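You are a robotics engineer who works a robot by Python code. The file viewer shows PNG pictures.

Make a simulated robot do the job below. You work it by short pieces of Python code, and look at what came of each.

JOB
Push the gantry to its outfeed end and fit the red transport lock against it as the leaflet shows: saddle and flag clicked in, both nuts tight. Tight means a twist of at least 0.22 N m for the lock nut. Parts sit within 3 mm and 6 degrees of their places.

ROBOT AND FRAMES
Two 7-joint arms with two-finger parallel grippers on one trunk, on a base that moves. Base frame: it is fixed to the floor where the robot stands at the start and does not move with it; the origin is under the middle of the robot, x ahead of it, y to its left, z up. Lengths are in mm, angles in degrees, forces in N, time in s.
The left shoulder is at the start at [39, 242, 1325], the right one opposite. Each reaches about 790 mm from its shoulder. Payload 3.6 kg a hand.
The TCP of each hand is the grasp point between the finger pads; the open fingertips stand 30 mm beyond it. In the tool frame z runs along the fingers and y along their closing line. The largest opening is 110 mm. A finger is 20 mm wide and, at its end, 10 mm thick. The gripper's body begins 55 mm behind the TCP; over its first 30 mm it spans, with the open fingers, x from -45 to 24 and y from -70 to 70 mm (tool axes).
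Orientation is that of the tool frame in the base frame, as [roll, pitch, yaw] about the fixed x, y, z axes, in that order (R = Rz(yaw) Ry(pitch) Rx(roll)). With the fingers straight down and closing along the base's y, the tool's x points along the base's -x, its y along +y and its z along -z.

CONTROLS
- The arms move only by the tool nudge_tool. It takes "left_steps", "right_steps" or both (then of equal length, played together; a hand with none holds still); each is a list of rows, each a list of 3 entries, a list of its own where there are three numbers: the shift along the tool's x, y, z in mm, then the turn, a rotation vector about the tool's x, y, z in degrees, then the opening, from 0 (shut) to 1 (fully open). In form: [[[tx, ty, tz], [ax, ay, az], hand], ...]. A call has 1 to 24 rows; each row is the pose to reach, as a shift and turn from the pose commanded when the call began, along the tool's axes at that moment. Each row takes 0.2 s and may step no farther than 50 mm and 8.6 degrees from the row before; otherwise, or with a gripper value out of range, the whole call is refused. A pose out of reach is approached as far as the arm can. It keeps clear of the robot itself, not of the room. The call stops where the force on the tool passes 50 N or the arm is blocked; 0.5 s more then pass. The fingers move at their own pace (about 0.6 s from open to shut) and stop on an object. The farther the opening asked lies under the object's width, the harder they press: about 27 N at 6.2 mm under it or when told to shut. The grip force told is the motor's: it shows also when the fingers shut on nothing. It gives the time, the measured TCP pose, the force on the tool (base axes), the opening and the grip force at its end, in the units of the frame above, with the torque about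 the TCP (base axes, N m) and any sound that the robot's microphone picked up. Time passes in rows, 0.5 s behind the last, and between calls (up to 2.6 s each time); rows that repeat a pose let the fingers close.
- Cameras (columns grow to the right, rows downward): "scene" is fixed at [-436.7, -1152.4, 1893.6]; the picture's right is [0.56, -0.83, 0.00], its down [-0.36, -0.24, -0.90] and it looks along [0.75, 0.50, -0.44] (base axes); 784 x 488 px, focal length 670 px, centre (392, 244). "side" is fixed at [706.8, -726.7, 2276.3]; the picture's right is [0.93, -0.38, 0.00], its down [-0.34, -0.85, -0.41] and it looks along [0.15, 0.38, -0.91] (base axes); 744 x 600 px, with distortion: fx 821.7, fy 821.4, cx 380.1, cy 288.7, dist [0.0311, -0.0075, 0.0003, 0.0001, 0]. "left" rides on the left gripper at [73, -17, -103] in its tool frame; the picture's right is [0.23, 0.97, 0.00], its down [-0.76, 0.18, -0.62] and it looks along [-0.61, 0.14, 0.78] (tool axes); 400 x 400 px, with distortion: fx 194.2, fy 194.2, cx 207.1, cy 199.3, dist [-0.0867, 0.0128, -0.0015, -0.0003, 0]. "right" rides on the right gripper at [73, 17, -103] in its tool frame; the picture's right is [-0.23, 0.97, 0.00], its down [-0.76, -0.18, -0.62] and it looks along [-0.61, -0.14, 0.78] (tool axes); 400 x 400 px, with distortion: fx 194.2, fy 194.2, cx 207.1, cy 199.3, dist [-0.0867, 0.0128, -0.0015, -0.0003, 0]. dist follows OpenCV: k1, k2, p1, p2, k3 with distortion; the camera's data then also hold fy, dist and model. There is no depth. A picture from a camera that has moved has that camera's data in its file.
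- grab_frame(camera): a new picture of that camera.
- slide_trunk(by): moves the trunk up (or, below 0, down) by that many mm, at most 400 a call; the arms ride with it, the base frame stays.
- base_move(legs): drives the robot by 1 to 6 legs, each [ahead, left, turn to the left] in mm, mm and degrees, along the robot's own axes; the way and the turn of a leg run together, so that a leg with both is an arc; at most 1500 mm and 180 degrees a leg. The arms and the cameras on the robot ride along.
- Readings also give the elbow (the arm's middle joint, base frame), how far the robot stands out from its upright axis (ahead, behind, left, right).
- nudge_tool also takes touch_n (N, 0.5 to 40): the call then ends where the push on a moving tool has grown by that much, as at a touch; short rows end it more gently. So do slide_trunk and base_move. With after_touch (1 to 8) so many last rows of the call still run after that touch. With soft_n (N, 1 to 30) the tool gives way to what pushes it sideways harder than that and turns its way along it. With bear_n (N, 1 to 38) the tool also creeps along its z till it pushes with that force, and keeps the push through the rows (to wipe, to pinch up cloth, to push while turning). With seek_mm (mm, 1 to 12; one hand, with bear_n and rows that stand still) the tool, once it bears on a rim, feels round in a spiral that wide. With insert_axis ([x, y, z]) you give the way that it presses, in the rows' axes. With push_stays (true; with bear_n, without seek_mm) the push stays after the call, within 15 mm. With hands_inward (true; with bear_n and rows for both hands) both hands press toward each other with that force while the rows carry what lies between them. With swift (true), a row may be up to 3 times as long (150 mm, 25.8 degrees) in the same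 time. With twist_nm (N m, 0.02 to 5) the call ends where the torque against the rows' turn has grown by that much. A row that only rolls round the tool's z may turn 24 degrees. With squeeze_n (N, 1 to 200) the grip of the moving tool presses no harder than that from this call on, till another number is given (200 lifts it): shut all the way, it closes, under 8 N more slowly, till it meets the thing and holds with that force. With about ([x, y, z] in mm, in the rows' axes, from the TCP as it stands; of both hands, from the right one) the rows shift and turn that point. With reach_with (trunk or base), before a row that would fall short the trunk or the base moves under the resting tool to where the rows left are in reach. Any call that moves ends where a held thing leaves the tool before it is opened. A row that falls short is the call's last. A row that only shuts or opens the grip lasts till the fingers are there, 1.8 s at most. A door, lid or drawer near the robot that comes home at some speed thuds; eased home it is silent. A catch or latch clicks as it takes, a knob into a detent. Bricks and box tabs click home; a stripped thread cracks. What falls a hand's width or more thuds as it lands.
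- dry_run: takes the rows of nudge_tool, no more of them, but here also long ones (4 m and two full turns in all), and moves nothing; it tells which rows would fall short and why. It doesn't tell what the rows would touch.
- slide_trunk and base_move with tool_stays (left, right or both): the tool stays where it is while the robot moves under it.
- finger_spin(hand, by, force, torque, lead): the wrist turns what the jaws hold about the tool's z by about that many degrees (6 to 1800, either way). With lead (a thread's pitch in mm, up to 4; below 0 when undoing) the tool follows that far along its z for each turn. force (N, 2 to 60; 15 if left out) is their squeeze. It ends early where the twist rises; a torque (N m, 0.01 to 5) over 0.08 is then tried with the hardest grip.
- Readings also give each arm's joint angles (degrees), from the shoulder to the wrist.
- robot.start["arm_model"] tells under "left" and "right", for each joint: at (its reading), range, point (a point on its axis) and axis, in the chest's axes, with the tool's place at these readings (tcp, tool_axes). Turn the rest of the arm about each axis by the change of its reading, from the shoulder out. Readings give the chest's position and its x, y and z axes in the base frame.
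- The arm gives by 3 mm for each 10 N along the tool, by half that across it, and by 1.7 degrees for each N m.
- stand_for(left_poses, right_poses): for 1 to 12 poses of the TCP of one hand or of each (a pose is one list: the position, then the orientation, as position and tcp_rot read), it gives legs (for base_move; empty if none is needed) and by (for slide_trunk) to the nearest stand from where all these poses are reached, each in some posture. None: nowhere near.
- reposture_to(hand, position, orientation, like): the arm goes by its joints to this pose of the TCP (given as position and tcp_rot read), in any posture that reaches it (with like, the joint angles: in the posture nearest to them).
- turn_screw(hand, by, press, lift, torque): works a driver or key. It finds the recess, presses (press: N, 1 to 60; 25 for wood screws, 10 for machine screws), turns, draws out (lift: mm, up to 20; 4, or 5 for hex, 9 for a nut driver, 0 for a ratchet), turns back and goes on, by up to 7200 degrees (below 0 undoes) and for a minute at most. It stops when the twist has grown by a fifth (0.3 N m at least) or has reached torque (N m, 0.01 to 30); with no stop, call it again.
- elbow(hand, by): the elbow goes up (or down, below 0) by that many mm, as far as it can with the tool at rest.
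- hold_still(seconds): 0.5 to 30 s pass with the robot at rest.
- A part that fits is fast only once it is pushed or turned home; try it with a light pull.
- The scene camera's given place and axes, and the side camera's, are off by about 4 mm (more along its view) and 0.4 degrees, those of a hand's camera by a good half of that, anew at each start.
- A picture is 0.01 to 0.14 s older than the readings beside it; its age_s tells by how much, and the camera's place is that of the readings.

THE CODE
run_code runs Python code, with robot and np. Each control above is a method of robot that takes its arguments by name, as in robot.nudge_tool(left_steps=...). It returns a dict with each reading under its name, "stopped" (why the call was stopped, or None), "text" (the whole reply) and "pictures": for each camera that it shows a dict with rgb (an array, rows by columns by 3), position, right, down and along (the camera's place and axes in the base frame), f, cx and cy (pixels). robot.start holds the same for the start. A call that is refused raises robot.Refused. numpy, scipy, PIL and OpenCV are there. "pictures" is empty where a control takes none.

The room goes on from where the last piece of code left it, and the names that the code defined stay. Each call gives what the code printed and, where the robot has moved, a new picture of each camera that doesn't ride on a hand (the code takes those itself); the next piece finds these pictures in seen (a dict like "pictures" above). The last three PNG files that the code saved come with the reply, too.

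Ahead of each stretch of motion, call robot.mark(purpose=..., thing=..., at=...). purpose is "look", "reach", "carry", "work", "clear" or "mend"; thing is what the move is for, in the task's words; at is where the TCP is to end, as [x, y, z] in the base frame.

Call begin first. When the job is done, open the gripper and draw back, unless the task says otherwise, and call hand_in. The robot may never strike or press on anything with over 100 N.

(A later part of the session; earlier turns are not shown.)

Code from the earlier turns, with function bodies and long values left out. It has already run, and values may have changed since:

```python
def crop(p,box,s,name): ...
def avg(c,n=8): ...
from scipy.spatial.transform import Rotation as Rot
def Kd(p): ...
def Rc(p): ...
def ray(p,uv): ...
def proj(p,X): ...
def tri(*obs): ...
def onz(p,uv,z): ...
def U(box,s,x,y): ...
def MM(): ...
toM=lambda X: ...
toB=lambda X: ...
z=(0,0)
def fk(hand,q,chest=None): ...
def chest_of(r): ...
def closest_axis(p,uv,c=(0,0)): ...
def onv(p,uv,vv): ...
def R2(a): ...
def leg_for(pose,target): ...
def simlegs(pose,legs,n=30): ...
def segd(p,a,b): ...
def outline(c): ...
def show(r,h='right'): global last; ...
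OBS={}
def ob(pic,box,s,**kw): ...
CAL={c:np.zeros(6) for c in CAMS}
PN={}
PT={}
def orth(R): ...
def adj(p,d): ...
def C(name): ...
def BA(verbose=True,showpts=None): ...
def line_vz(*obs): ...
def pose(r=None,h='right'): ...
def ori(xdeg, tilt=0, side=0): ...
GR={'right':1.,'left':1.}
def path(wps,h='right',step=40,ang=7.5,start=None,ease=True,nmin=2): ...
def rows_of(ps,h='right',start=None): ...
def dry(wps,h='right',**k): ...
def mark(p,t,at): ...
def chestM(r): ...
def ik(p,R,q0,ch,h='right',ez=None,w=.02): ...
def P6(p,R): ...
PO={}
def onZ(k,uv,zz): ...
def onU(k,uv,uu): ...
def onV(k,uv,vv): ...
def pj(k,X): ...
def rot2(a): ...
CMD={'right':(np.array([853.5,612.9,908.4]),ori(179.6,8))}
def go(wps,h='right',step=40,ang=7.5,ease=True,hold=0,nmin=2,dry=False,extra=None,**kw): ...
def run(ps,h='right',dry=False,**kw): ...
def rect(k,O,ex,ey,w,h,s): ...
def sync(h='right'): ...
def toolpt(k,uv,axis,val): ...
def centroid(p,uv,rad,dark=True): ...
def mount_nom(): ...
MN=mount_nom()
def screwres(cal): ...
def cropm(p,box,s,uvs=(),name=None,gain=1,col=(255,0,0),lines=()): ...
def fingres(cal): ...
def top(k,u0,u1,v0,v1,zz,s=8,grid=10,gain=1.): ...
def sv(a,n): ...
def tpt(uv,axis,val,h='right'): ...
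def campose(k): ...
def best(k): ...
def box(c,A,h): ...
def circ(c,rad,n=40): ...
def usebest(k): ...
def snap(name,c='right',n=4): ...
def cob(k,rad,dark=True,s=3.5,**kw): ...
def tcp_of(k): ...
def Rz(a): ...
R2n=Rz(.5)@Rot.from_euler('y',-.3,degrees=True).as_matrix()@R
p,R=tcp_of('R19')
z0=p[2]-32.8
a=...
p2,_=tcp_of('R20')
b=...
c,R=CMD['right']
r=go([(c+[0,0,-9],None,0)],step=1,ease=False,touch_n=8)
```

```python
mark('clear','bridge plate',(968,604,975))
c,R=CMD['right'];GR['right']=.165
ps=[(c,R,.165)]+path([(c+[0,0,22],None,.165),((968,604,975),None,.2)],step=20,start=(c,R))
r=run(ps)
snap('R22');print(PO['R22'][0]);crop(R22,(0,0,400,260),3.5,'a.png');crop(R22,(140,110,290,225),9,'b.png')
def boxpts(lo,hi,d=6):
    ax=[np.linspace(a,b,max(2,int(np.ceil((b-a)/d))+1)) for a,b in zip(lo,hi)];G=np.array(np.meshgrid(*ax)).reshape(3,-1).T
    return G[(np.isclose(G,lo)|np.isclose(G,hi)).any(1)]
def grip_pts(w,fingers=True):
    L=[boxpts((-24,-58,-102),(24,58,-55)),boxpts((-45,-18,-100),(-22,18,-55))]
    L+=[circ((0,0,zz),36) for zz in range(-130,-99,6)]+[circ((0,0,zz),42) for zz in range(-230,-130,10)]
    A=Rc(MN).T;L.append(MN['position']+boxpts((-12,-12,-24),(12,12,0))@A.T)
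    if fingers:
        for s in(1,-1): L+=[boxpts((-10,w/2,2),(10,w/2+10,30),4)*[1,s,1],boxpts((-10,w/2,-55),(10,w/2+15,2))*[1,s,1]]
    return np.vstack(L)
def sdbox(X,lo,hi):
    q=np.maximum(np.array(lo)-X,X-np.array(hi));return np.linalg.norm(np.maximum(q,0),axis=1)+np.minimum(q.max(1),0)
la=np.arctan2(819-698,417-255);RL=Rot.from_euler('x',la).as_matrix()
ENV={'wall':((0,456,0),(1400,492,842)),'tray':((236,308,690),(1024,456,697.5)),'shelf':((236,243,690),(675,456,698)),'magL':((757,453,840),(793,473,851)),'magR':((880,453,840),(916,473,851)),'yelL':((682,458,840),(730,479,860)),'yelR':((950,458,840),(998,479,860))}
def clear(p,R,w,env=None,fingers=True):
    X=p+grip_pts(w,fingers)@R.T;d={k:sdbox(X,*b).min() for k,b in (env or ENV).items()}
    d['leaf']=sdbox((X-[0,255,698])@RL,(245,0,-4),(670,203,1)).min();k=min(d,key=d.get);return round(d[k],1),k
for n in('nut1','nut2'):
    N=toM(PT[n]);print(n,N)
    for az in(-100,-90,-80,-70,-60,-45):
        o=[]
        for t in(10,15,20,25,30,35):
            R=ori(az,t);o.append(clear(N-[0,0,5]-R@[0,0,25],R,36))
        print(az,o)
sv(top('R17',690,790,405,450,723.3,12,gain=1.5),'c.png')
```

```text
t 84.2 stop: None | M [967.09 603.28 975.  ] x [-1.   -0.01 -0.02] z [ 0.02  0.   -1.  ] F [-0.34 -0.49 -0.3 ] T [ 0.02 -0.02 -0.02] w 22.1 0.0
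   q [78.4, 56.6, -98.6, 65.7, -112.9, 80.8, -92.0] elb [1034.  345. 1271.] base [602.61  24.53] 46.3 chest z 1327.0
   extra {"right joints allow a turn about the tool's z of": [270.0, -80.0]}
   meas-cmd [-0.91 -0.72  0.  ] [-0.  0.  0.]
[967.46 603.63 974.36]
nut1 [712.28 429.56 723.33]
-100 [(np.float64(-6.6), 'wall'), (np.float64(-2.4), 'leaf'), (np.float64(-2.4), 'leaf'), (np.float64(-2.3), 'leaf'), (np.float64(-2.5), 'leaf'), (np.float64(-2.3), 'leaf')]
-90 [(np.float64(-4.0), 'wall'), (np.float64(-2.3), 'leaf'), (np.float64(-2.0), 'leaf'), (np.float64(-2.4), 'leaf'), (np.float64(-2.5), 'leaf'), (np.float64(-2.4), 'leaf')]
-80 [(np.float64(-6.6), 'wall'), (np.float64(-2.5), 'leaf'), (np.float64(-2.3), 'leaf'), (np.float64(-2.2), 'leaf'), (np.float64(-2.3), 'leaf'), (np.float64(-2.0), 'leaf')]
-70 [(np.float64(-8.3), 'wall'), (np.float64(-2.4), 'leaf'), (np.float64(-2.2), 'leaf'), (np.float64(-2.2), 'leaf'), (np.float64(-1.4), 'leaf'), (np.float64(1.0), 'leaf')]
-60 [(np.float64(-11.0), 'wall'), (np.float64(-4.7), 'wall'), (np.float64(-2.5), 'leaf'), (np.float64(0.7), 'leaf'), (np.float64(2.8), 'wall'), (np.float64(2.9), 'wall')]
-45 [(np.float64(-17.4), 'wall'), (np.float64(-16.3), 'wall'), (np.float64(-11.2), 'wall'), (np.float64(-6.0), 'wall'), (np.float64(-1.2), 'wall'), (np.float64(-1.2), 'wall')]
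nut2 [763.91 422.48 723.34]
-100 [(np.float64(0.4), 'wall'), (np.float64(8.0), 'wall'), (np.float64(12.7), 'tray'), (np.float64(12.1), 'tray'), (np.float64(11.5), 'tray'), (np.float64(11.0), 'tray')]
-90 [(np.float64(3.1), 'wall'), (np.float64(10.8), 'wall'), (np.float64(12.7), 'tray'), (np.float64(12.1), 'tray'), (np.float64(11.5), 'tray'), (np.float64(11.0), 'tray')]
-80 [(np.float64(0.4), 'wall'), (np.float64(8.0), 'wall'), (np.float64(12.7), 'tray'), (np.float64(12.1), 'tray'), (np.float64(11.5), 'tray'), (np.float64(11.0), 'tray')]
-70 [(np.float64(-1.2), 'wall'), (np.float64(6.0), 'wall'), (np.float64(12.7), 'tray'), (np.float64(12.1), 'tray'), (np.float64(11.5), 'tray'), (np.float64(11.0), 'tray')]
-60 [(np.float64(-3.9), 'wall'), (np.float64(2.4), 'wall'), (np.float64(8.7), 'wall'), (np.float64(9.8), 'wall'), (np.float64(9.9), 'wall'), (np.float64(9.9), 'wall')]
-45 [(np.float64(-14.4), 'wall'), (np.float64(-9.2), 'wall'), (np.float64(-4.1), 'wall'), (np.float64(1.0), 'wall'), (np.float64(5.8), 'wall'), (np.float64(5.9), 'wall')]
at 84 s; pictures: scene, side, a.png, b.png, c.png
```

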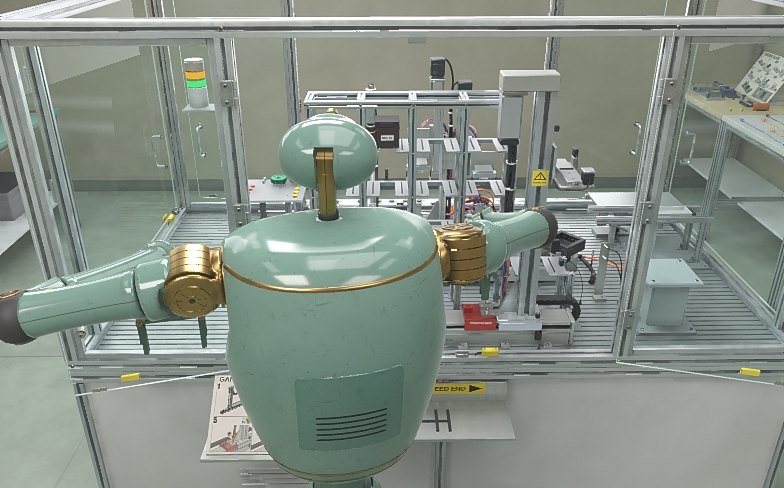

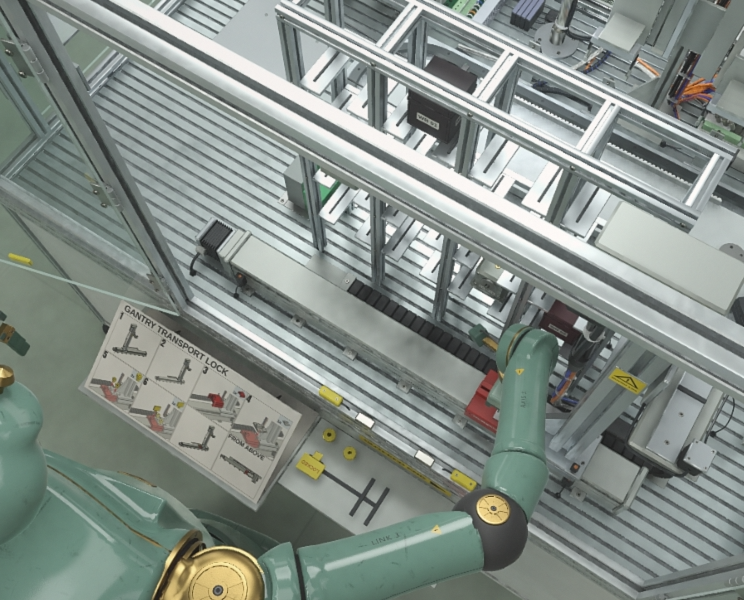

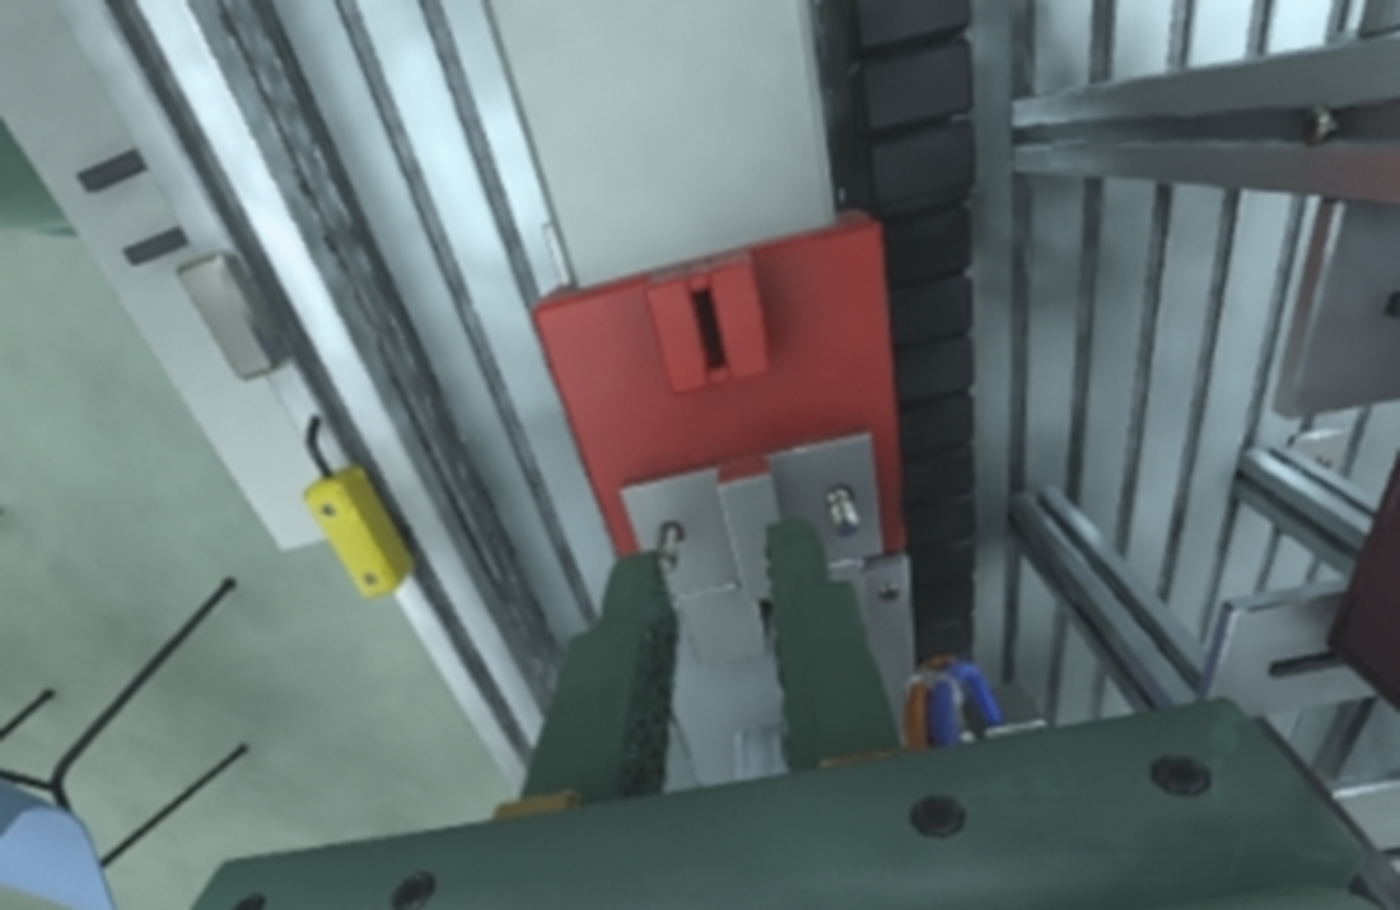

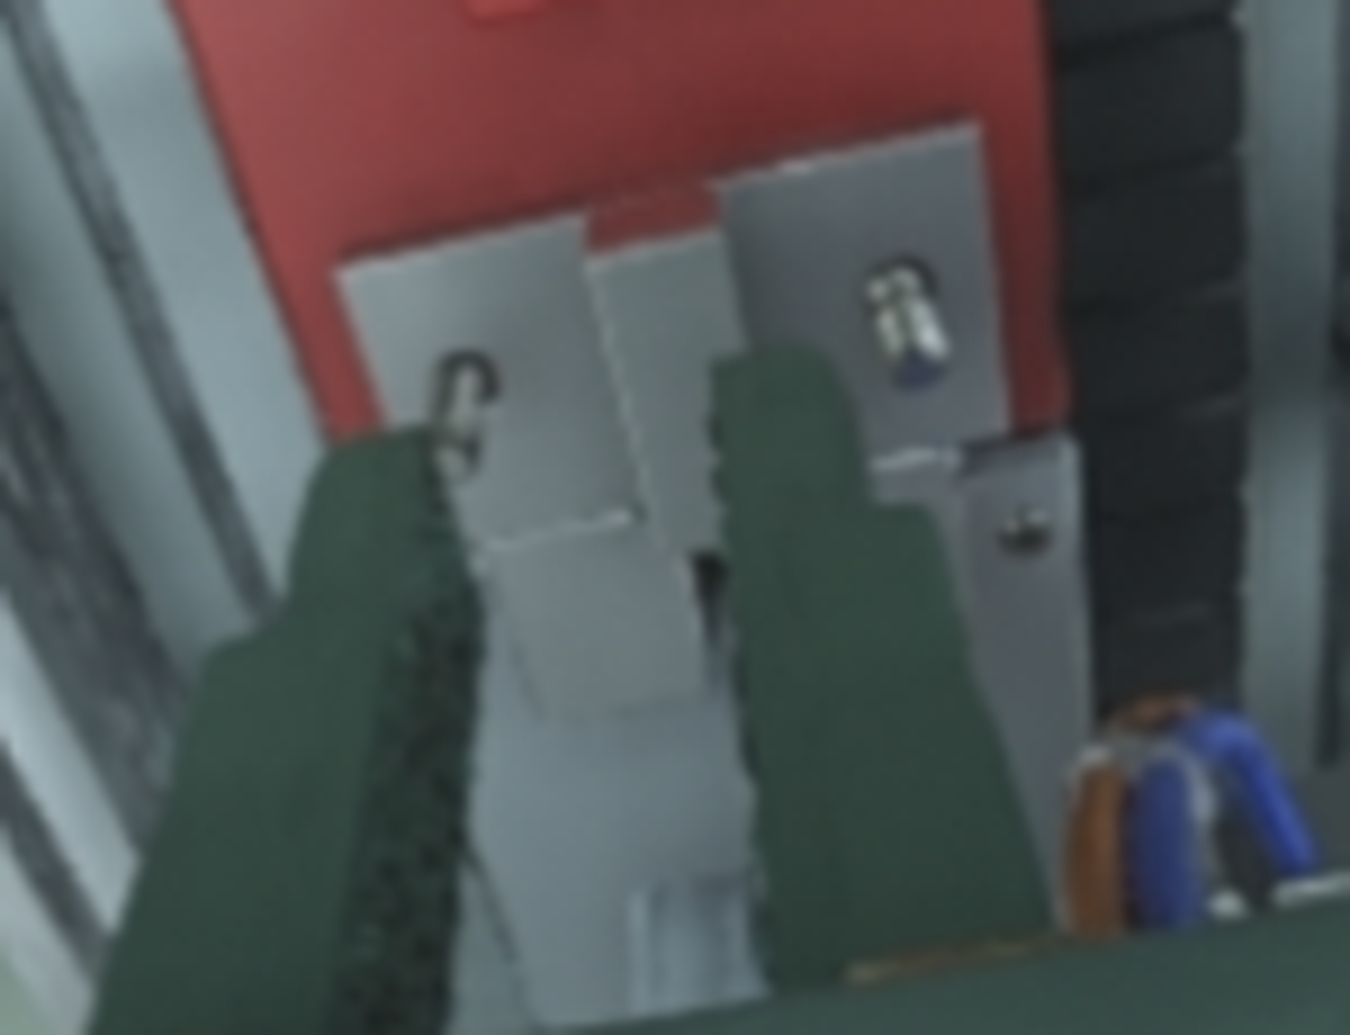

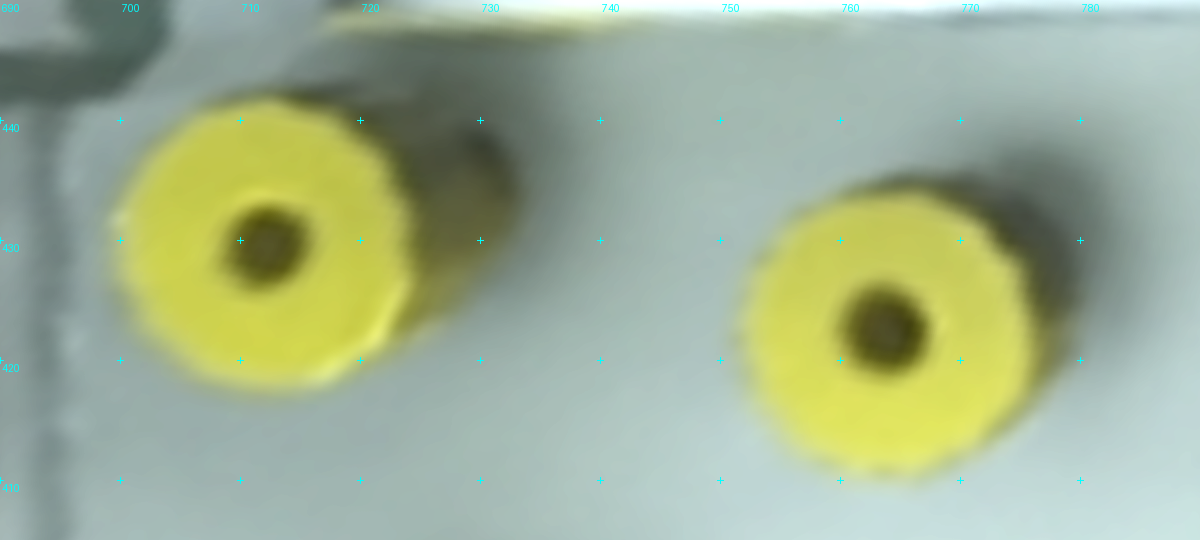

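```python
N2=toM(PT['nut2']);Rg=ori(270,11.5);G2=N2-[0,0,5]-Rg@[0,0,24];print(G2)
def chk(wps,**k):
    ps=path(wps,start=CMD['right'],step=8,ang=3);o=[clear(p,R,g*110,**k) for p,R,g in ps];i=int(np.argmin([a for a,b in o]));print('min clearance',o[i],ps[i][0])
CMD['right']=(PO['R22'][0],CMD['right'][1])
W=[((860,470,955),ori(220,5),.3),((772,385,880),ori(262,11),.35),(G2+[0,-12,45],Rg,.35)]
chk(W+[(G2,Rg,.35)]);go(W+[(G2,Rg,.35)],dry=True)
mark('reach','lock nut',G2)
r=go(W)
snap('R23');print(PO['R23'][0]);crop(R23,(0,0,400,260),3.5,'a.png')
sv(top('R23',690,790,400,450,723.3,12,gain=1.3),'b.png')
```

```text
[763.91 417.69 741.85]
min clearance (np.float64(5.2), 'wall') [763.91 417.69 741.85]
16 rows: every row is in reach
t 87.5 stop: None | M [764.96 404.59 786.3 ] x [ 0.   -0.98 -0.2 ] z [-0.01  0.2  -0.98] F [-0.08  0.06  0.4 ] T [ 0.01 -0.01  0.02] w 37.3 0.1
   q [59.6, 40.8, -117.8, 97.0, -161.8, 58.5, -95.5] elb [ 972.  345. 1172.] base [602.61  24.53] 46.3 chest z 1327.0
   extra {"right joints allow a turn about the tool's z of": [280.0, -100.0]}
   meas-cmd [ 1.06 -1.1  -0.55] [-0.2   0.39  0.08]
[764.76 405.19 786.11]
at 87 s; pictures: scene, side, a.png, b.png
```

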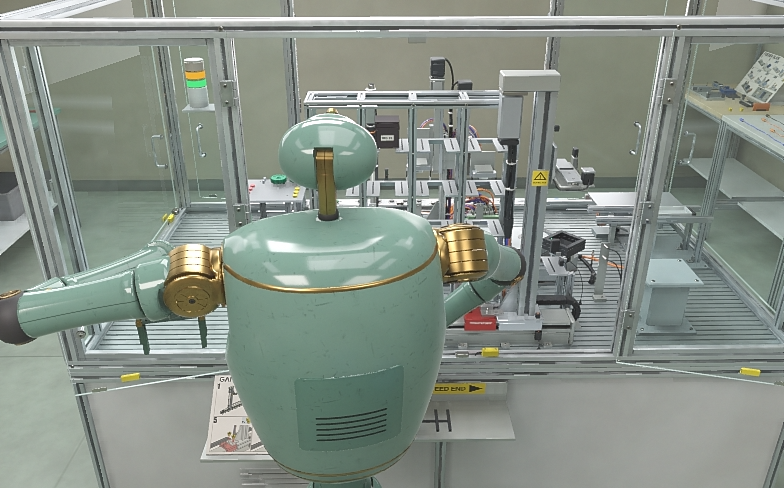

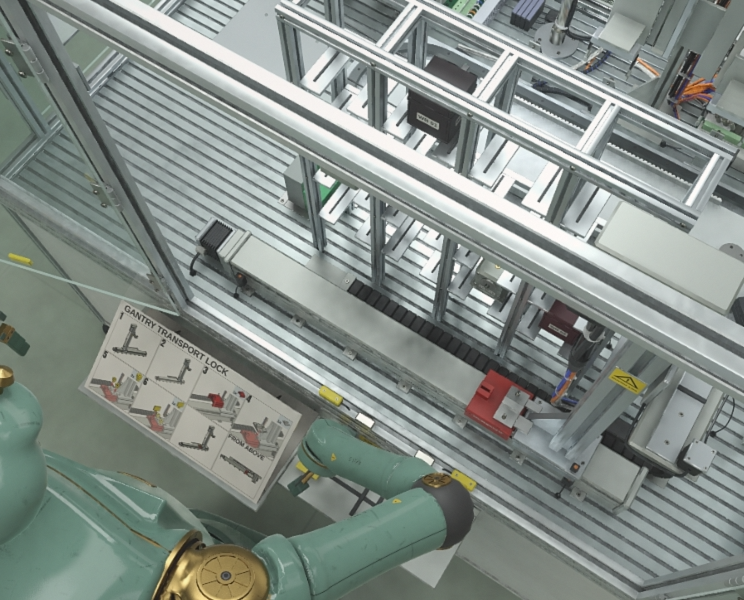

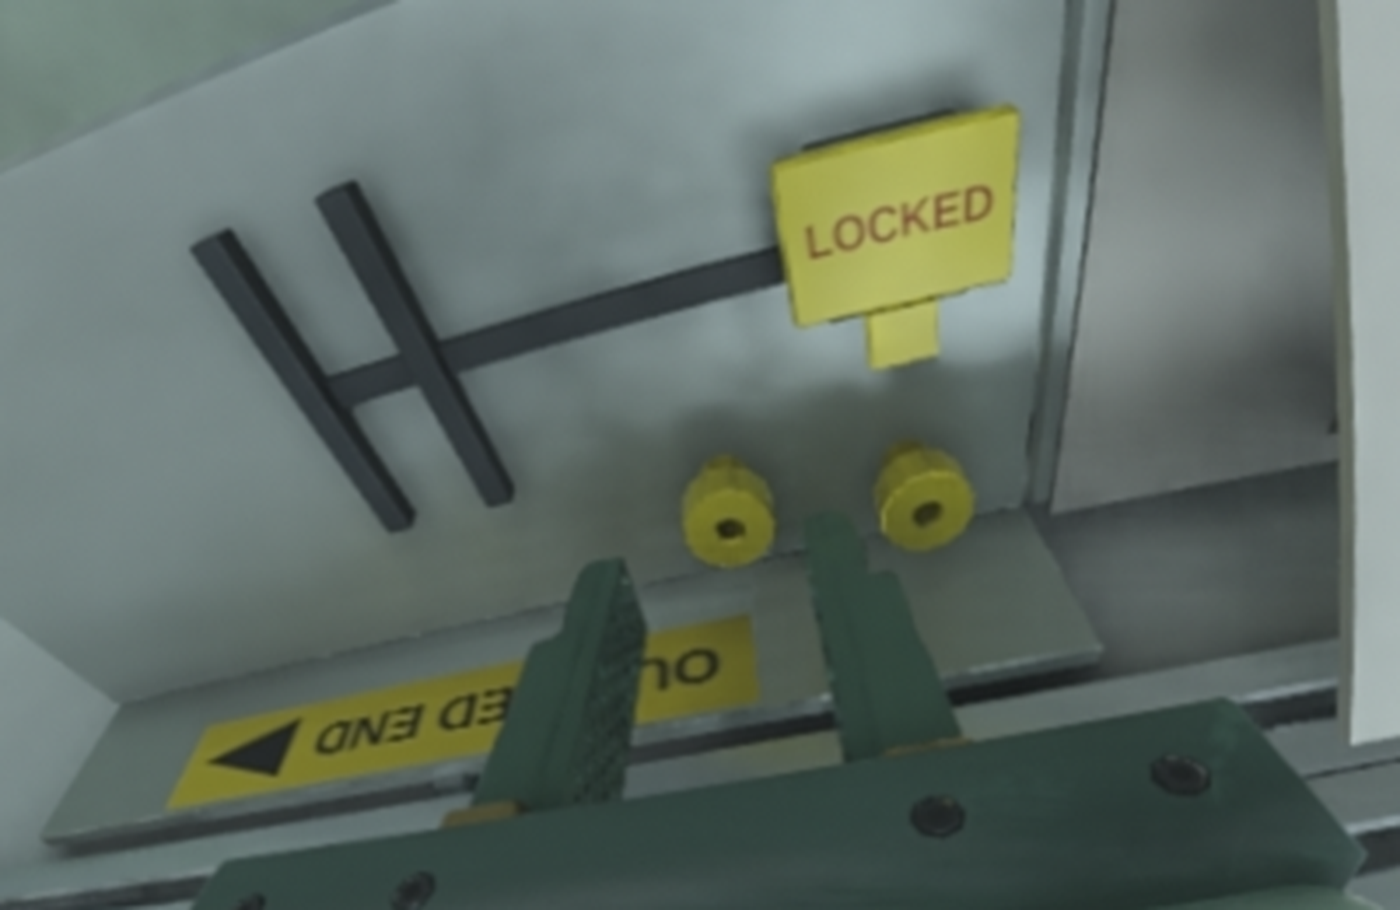

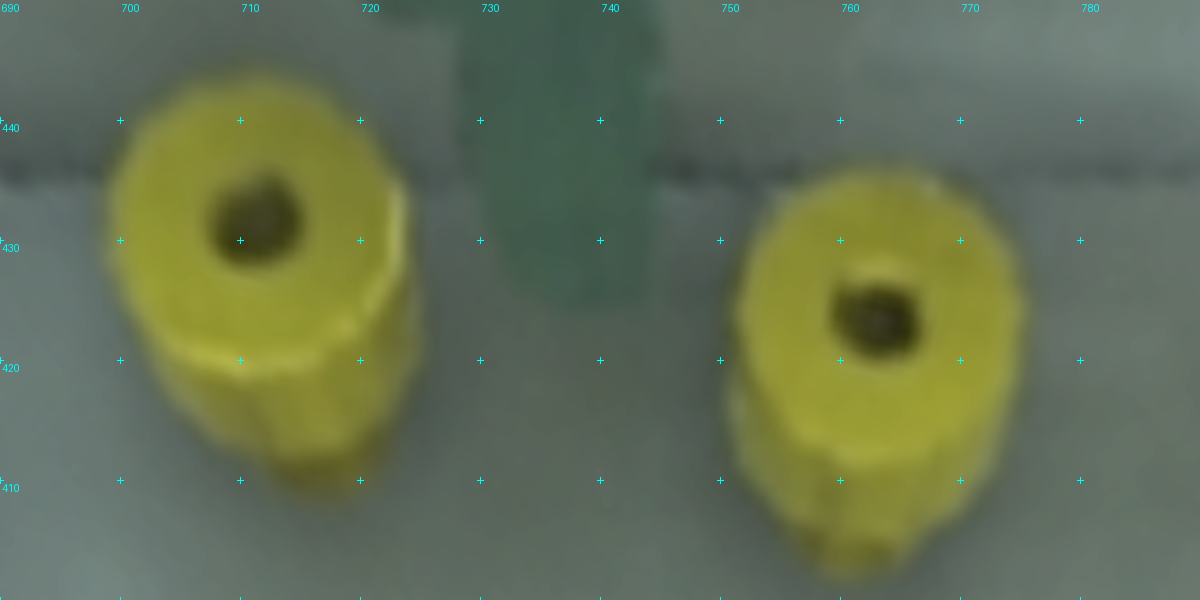

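```python
OBS[('R23','nut1')]=(tuple(pj('R23',(711.4,431.6,723.3))[0]),.4);OBS[('R23','nut2')]=(tuple(pj('R23',(763.2,423.8,723.3))[0]),.4)
ob('R23',(0,0),3.5,flagNL=(1019,111,.6),flagNR=(772,168,.6),leafTR=(1351,744,.7),flagFL=(1010,283,.6),flagFR=(796,329,.6),tabL=(939,357,.6),tabR=(873,370,.6))
ob('R17',(0,0),3.5,flagFL=(307,523,.6),flagFR=(436,501,.6),tabL=(331,479,.6),tabR=(373,471,.6))
ob('R1',(10,30),8,flagFL=(1304,408,.7),flagFR=(1120,422,.7),tabL=(1244,475,.7),tabR=(1187,479,.7))
BA(verbose=False);print(PN['R23'],CAL['right'])
for n in('nut1','nut2','flagNL','flagNR','flagFL','flagFR','tabL','tabR','leafTR'): print(n,toM(PT[n]))
N2=toM(PT['nut2']);G2=N2-[0,0,5.5]-Rg@[0,0,24];print(G2,tcp_of('R23')[0])
CMD['right']=(tcp_of('R23')[0],CMD['right'][1])
r=go([(G2+[0,-3,16],Rg,.33)],step=15)
r=go([(G2,Rg,.33)],step=5,touch_n=5)
if not r['stopped']: r=go([(None,None,0)],nmin=1,ease=False,hold=1)
snap('R24');print(PO['R24'][0]);crop(R24,(0,0,400,260),3.5,'a.png');cropm(R24,(165,125,255,195),14,name='b.png',gain=1.4)
```

```text
[-0.02  0.02  0.03 -0.61 -0.44 -0.06] [ 0.19 -0.23  0.02  0.58  1.92  2.52]
nut1 [712.11 429.85 724.06]
nut2 [763.65 422.58 724.06]
flagNL [691.78 347.63 716.  ]
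flagNR [738.72 347.67 715.39]
flagFL [691.42 378.97 715.92]
flagFR [738.94 379.14 714.64]
tabL [707.23 392.49 715.57]
tabR [722.53 392.57 714.89]
leafTR [667.96 416.02 819.18]
[763.65 417.79 742.07] [765.3  404.69 785.74]
t 88.4 stop: None | M [762.56 414.44 758.6 ] x [-0.   -0.98 -0.2 ] z [-0.01  0.2  -0.98] F [-1.75  0.12  0.  ] T [-0.05 -0.03 -0.02] w 37.3 0.0
   q [56.8, 37.3, -116.9, 88.8, -159.4, 54.0, -96.2] elb [ 955.  343. 1156.] base [602.61  24.53] 46.3 chest z 1327.0
   extra {"right joints allow a turn about the tool's z of": [280.0, -100.0]}
   meas-cmd [-1.08 -0.35  0.53] [ 0.    0.29 -0.04]
t 89.9 stop: None | M [760.53 419.03 745.3 ] x [-0.   -0.98 -0.2 ] z [-0.01  0.2  -0.98] F [-0.09 -0.3   0.3 ] T [0.04 0.02 0.  ] w 37.3 0.0
   q [55.0, 35.5, -116.4, 84.4, -158.4, 51.5, -96.4] elb [ 947.  342. 1148.] base [602.61  24.53] 46.3 chest z 1327.0
   extra {"right joints allow a turn about the tool's z of": [280.0, -100.0]}
   meas-cmd [-3.12  1.24  3.23] [ 0.1   0.29 -0.04]
t 90.6 stop: None | M [760.36 419.14 744.9 ] x [-0.   -0.98 -0.2 ] z [-0.01  0.2  -0.98] F [ 0.05 -0.28 -0.5 ] T [-0.01  0.02 -0.02] w 0.0 19.2
   q [55.0, 35.4, -116.4, 84.3, -158.3, 51.5, -96.5] elb [ 948.  340. 1149.] base [602.61  24.53] 46.3 chest z 1327.0
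   extra {'left_mean force': [0.14, 0.24, 0.2], 'right_mean force': [0.27, -0.16, -0.26], "right joints allow a turn about the tool's z of": [280.0, -100.0]}
   meas-cmd [-3.28  1.35  2.83] [ 0.    0.29 -0.04]
[760.97 419.45 744.46]
at 91 s; pictures: scene, side, a.png, b.png
```

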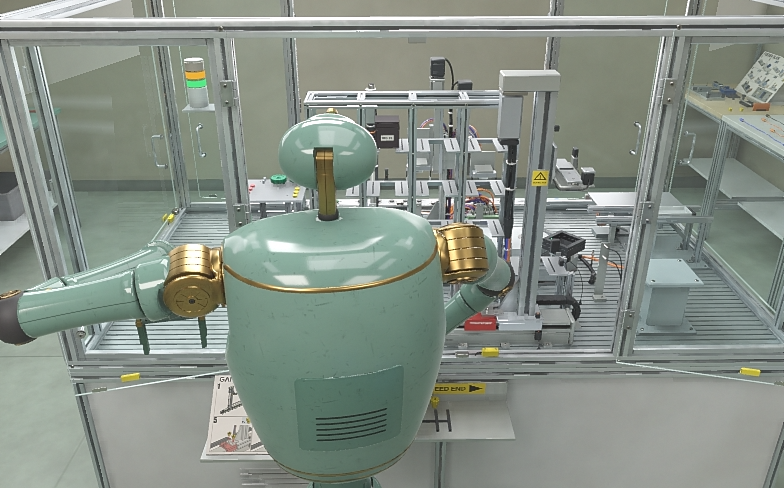

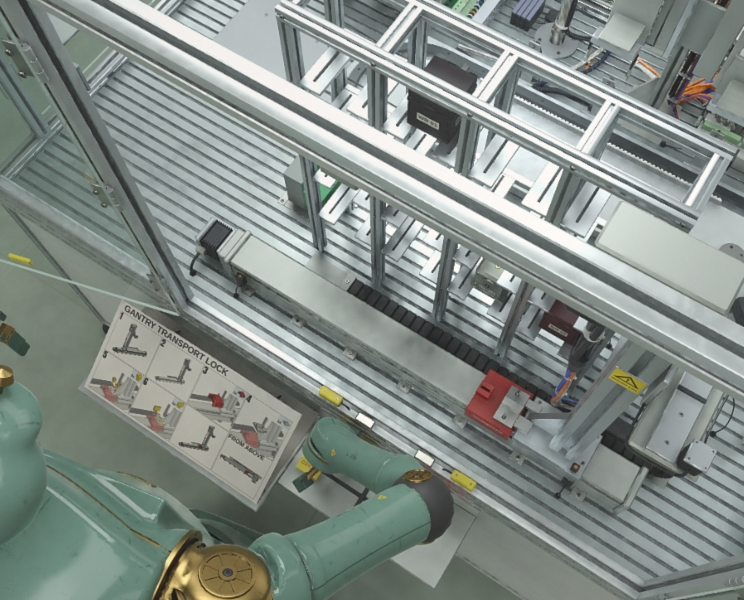

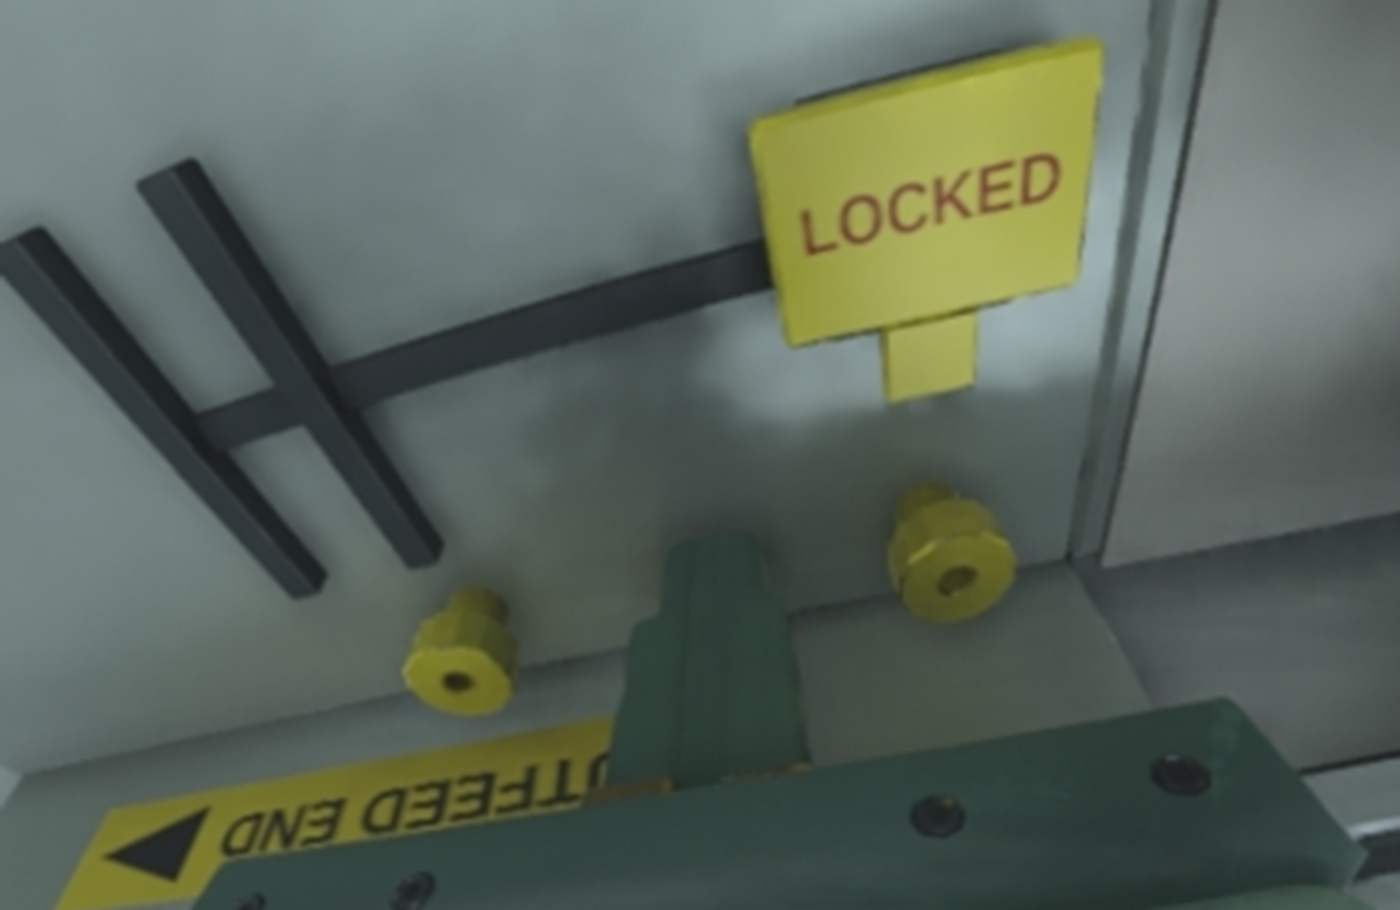

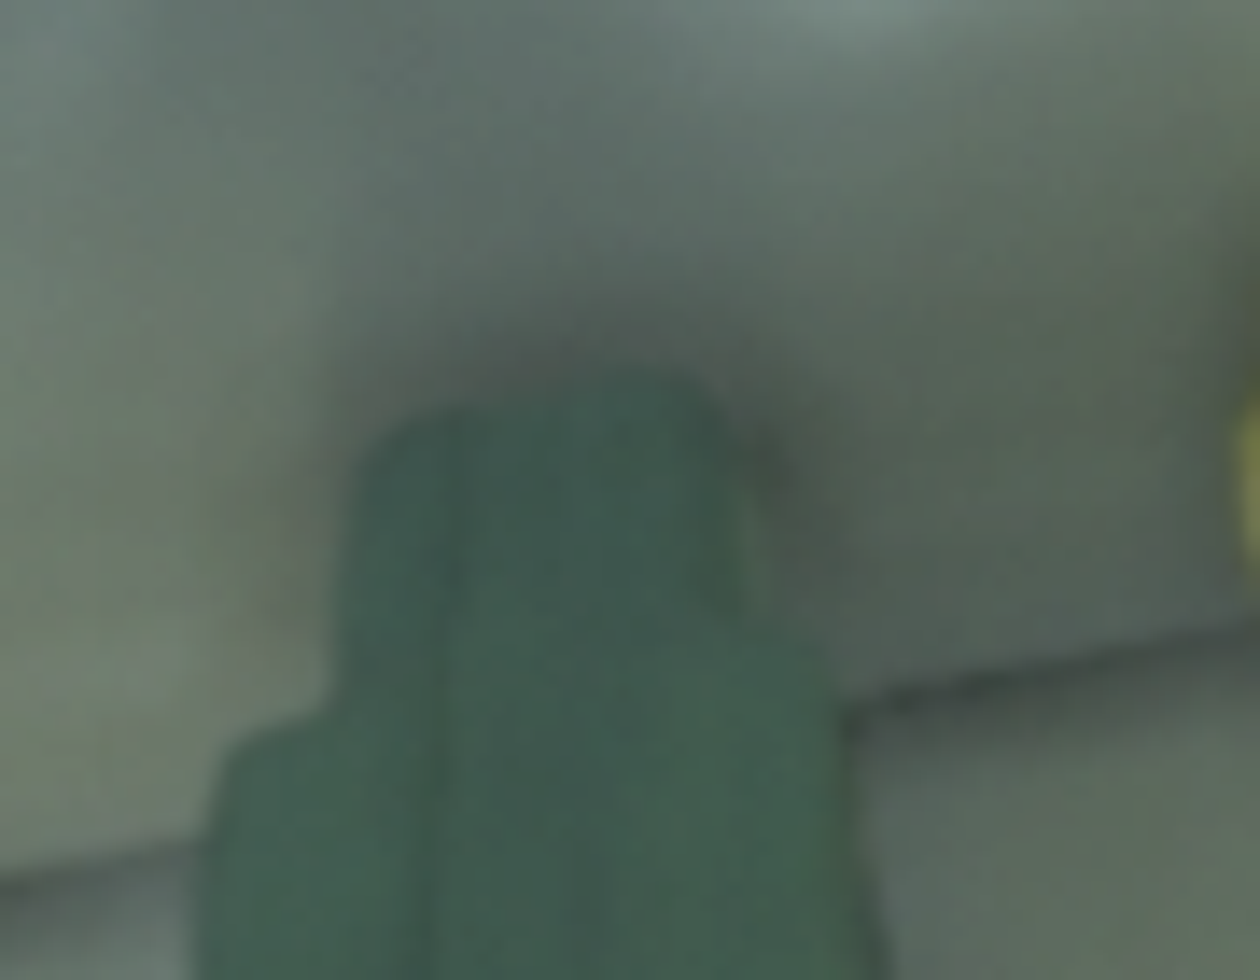

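```python
snap('S6','scene');snap('R24b')
print(np.abs(R24b['rgb'].astype(float)-R24['rgb'])[165:210,110:155].max())
print(onZ('R24b',U(z,3.5,458,681),724.06),onZ('R24b',U(z,3.5,957,580),724.06))
N2=onZ('R24b',U(z,3.5,458,681),724.06)
def nutlines(k,N,ax=np.array([0,0,1.])):
    return [pj(k,circ(N-ax*dz,rad)) for dz,rad in[(0,12),(0,3.5),(12,12),(26,7)]]
a=cropm(R24b,(105,160,160,212),14,lines=nutlines('R24b',N2),gain=1.6)
b=cropm(R24b,(245,130,300,182),14,lines=nutlines('R24b',onZ('R24b',U(z,3.5,957,580),724.06)),gain=1.6)
sv(np.vstack([np.hstack([a,b]),np.hstack([cropm(R24b,(105,160,160,212),14,gain=1.6),cropm(R24b,(245,130,300,182),14,gain=1.6)])]),'a.png')
cropm(S6,(410,375,480,440),14,pj('S6',N2),'b.png')
print('wall',onZ('R24b',U(z,3.5,560,662),697.5),onZ('R24b',U(z,3.5,1050,563),697.5),onZ('R23',U(z,3.5,400,640),697.5))
print(line_vz(('R24b',U(z,3.5,560,662)),('R11',U(z,3.5,1003,300))))
```

```text
4.0
[825.4  431.6  724.06] [711.92 431.44 724.06]
wall [814.01 457.48 697.5 ] [679.53 456.9  697.5 ] [889.73 455.66 697.5 ]
(array([453.58, 701.6 ]), [0.0, 0.0])
at 91 s; pictures: a.png, b.png
```

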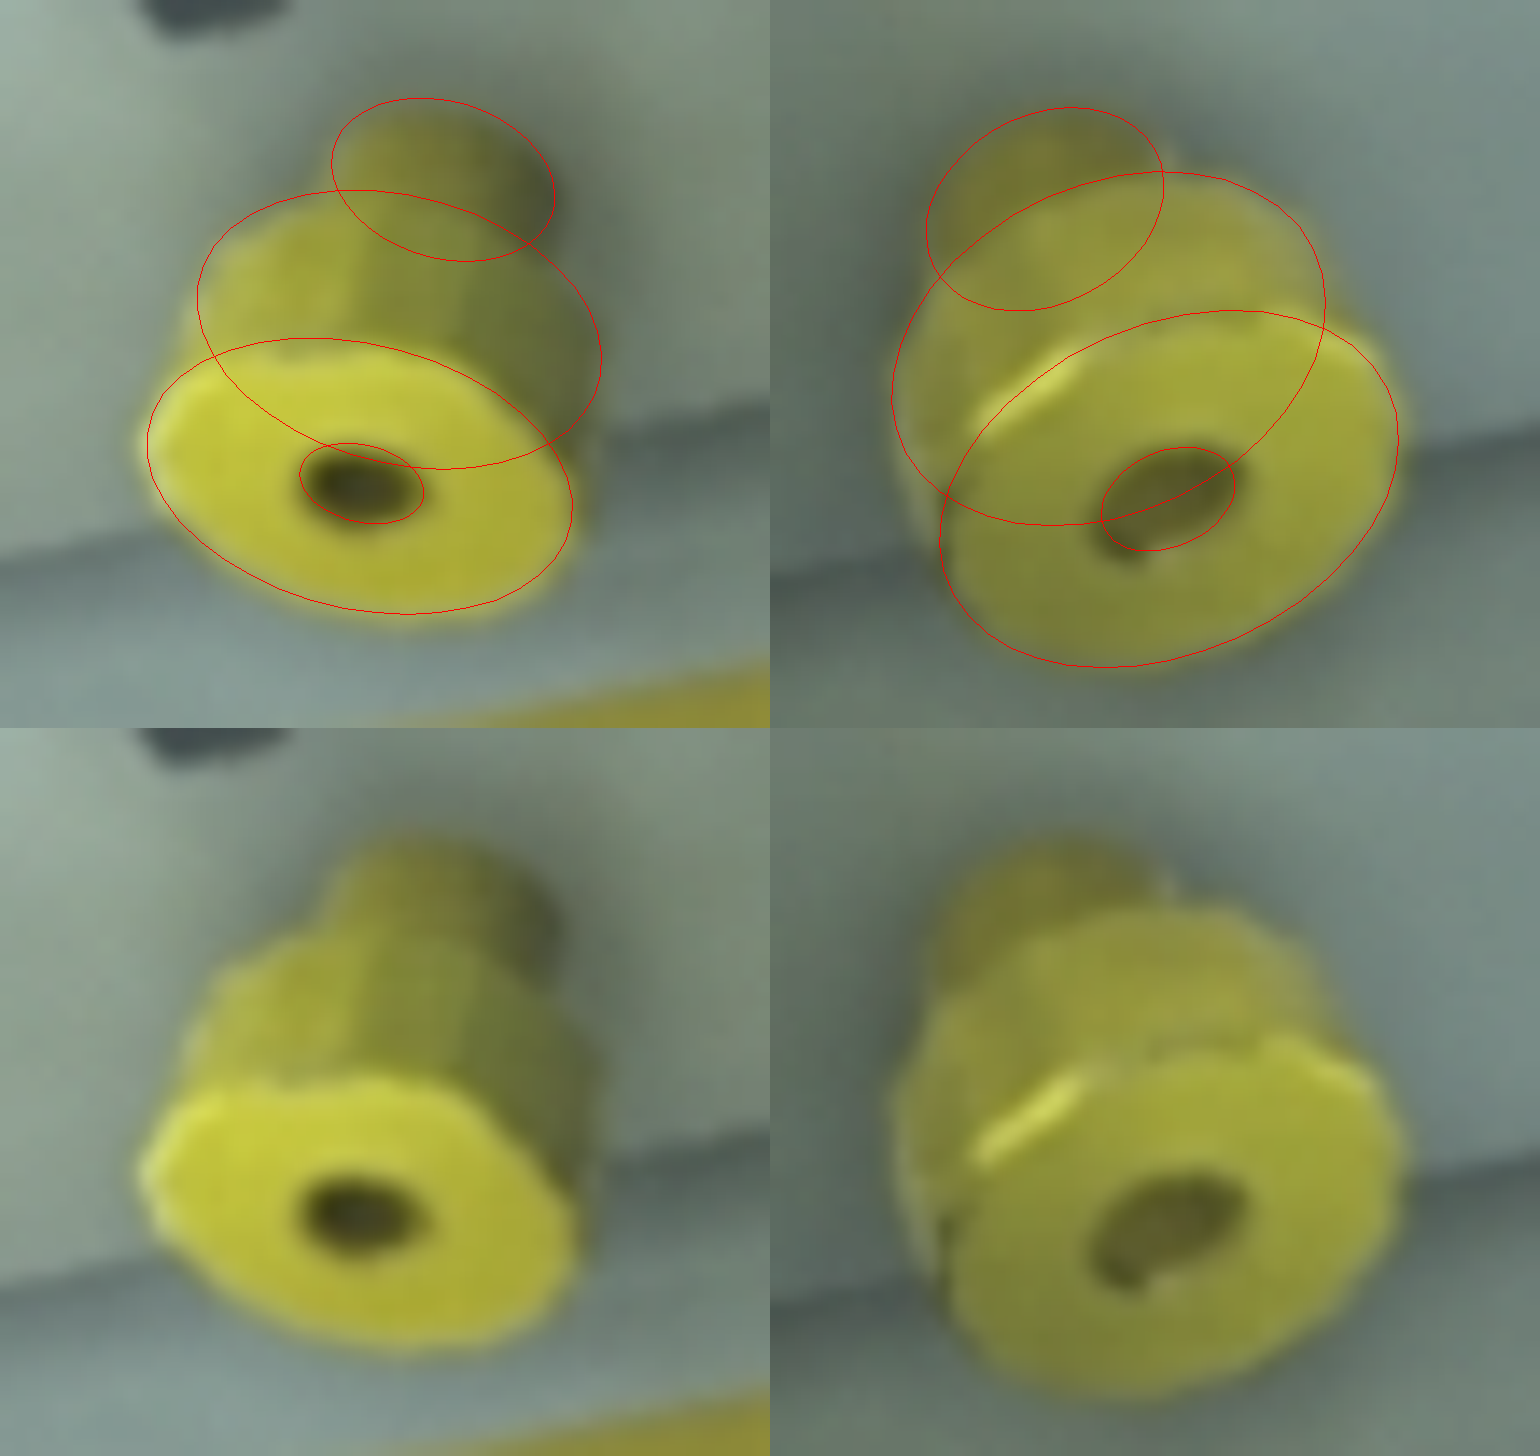

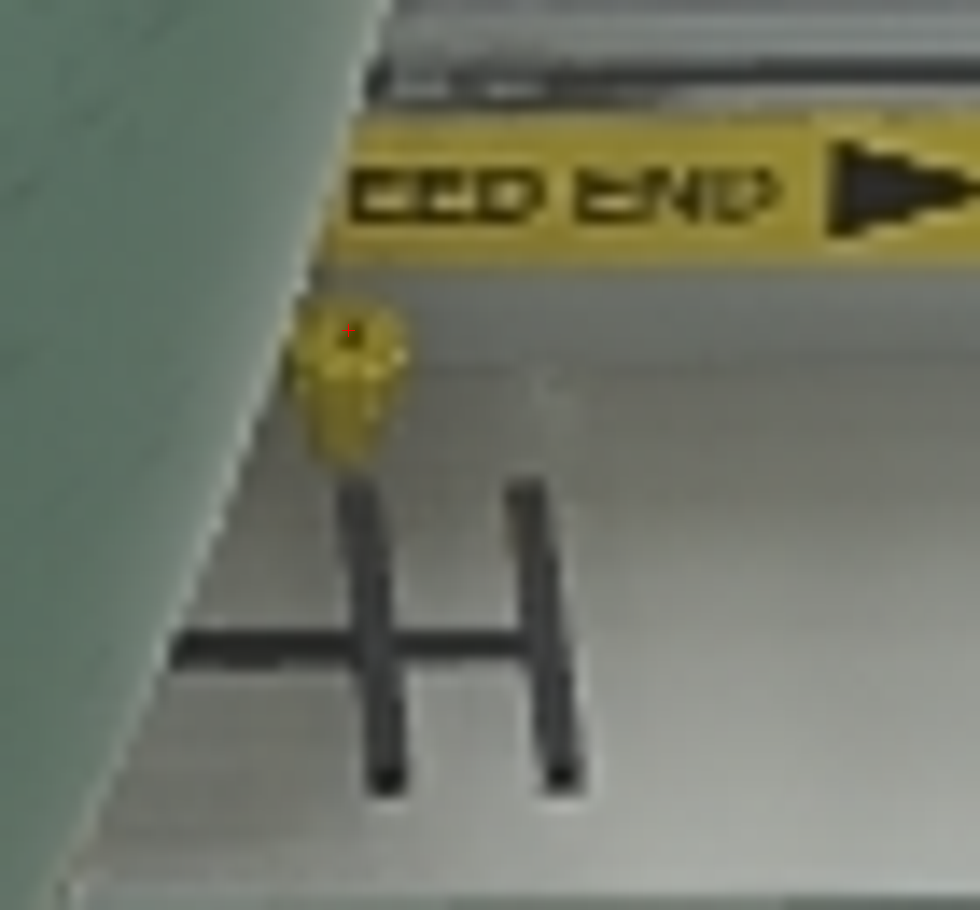

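```python
N2=np.array([825.5,430.5,724.06]);Rg=ori(270,17);G2=N2-[0,0,6]-Rg@[0,0,21.5];print(G2)
CMD['right']=(PO['R24'][0]+[0,-.7,0],CMD['right'][1])
W=[((768,412,770),ori(270,13),.1),((805,412,780),ori(270,16),.35),(G2+[0,-4,22],Rg,.35),(G2,Rg,.35)]
chk(W);mark('mend','lock nut',G2)
r=go(W[:3],step=18)
snap('R25');print(PO['R25'][0]);crop(R25,(0,0,400,260),3.5,'a.png')
sv(top('R25',790,860,400,455,724.06,14,gain=1.4),'b.png')
```

```text
[825.5  424.21 738.62]
min clearance (np.float64(4.8), 'wall') [825.5  424.21 738.62]
t 92.0 stop: None | M [782.23 412.91 776.6 ] x [-0.   -0.97 -0.24] z [-0.    0.24 -0.97] F [ 0.19 -0.25 -0.2 ] T [-0.01 -0.03  0.  ] w 34.8 0.1
   q [71.5, 33.5, -140.0, 94.8, -163.9, 47.1, -72.0] elb [ 933.  379. 1211.] base [602.61  24.53] 46.3 chest z 1326.8
   extra {'right hand out of reach, approached as far as the arm can': 'row 4 (row 4: joint 5 at its end (1 is at the shoulder); short by 14.0 mm and 1.0 degrees)', "right joints allow a turn about the tool's z of": [260.0, -100.0]}
   meas-cmd [-43.27  -7.3   15.98] [-2.9   0.2  -0.05]
[782.06 413.5  776.44]
at 92 s; pictures: scene, side, a.png, b.png
```

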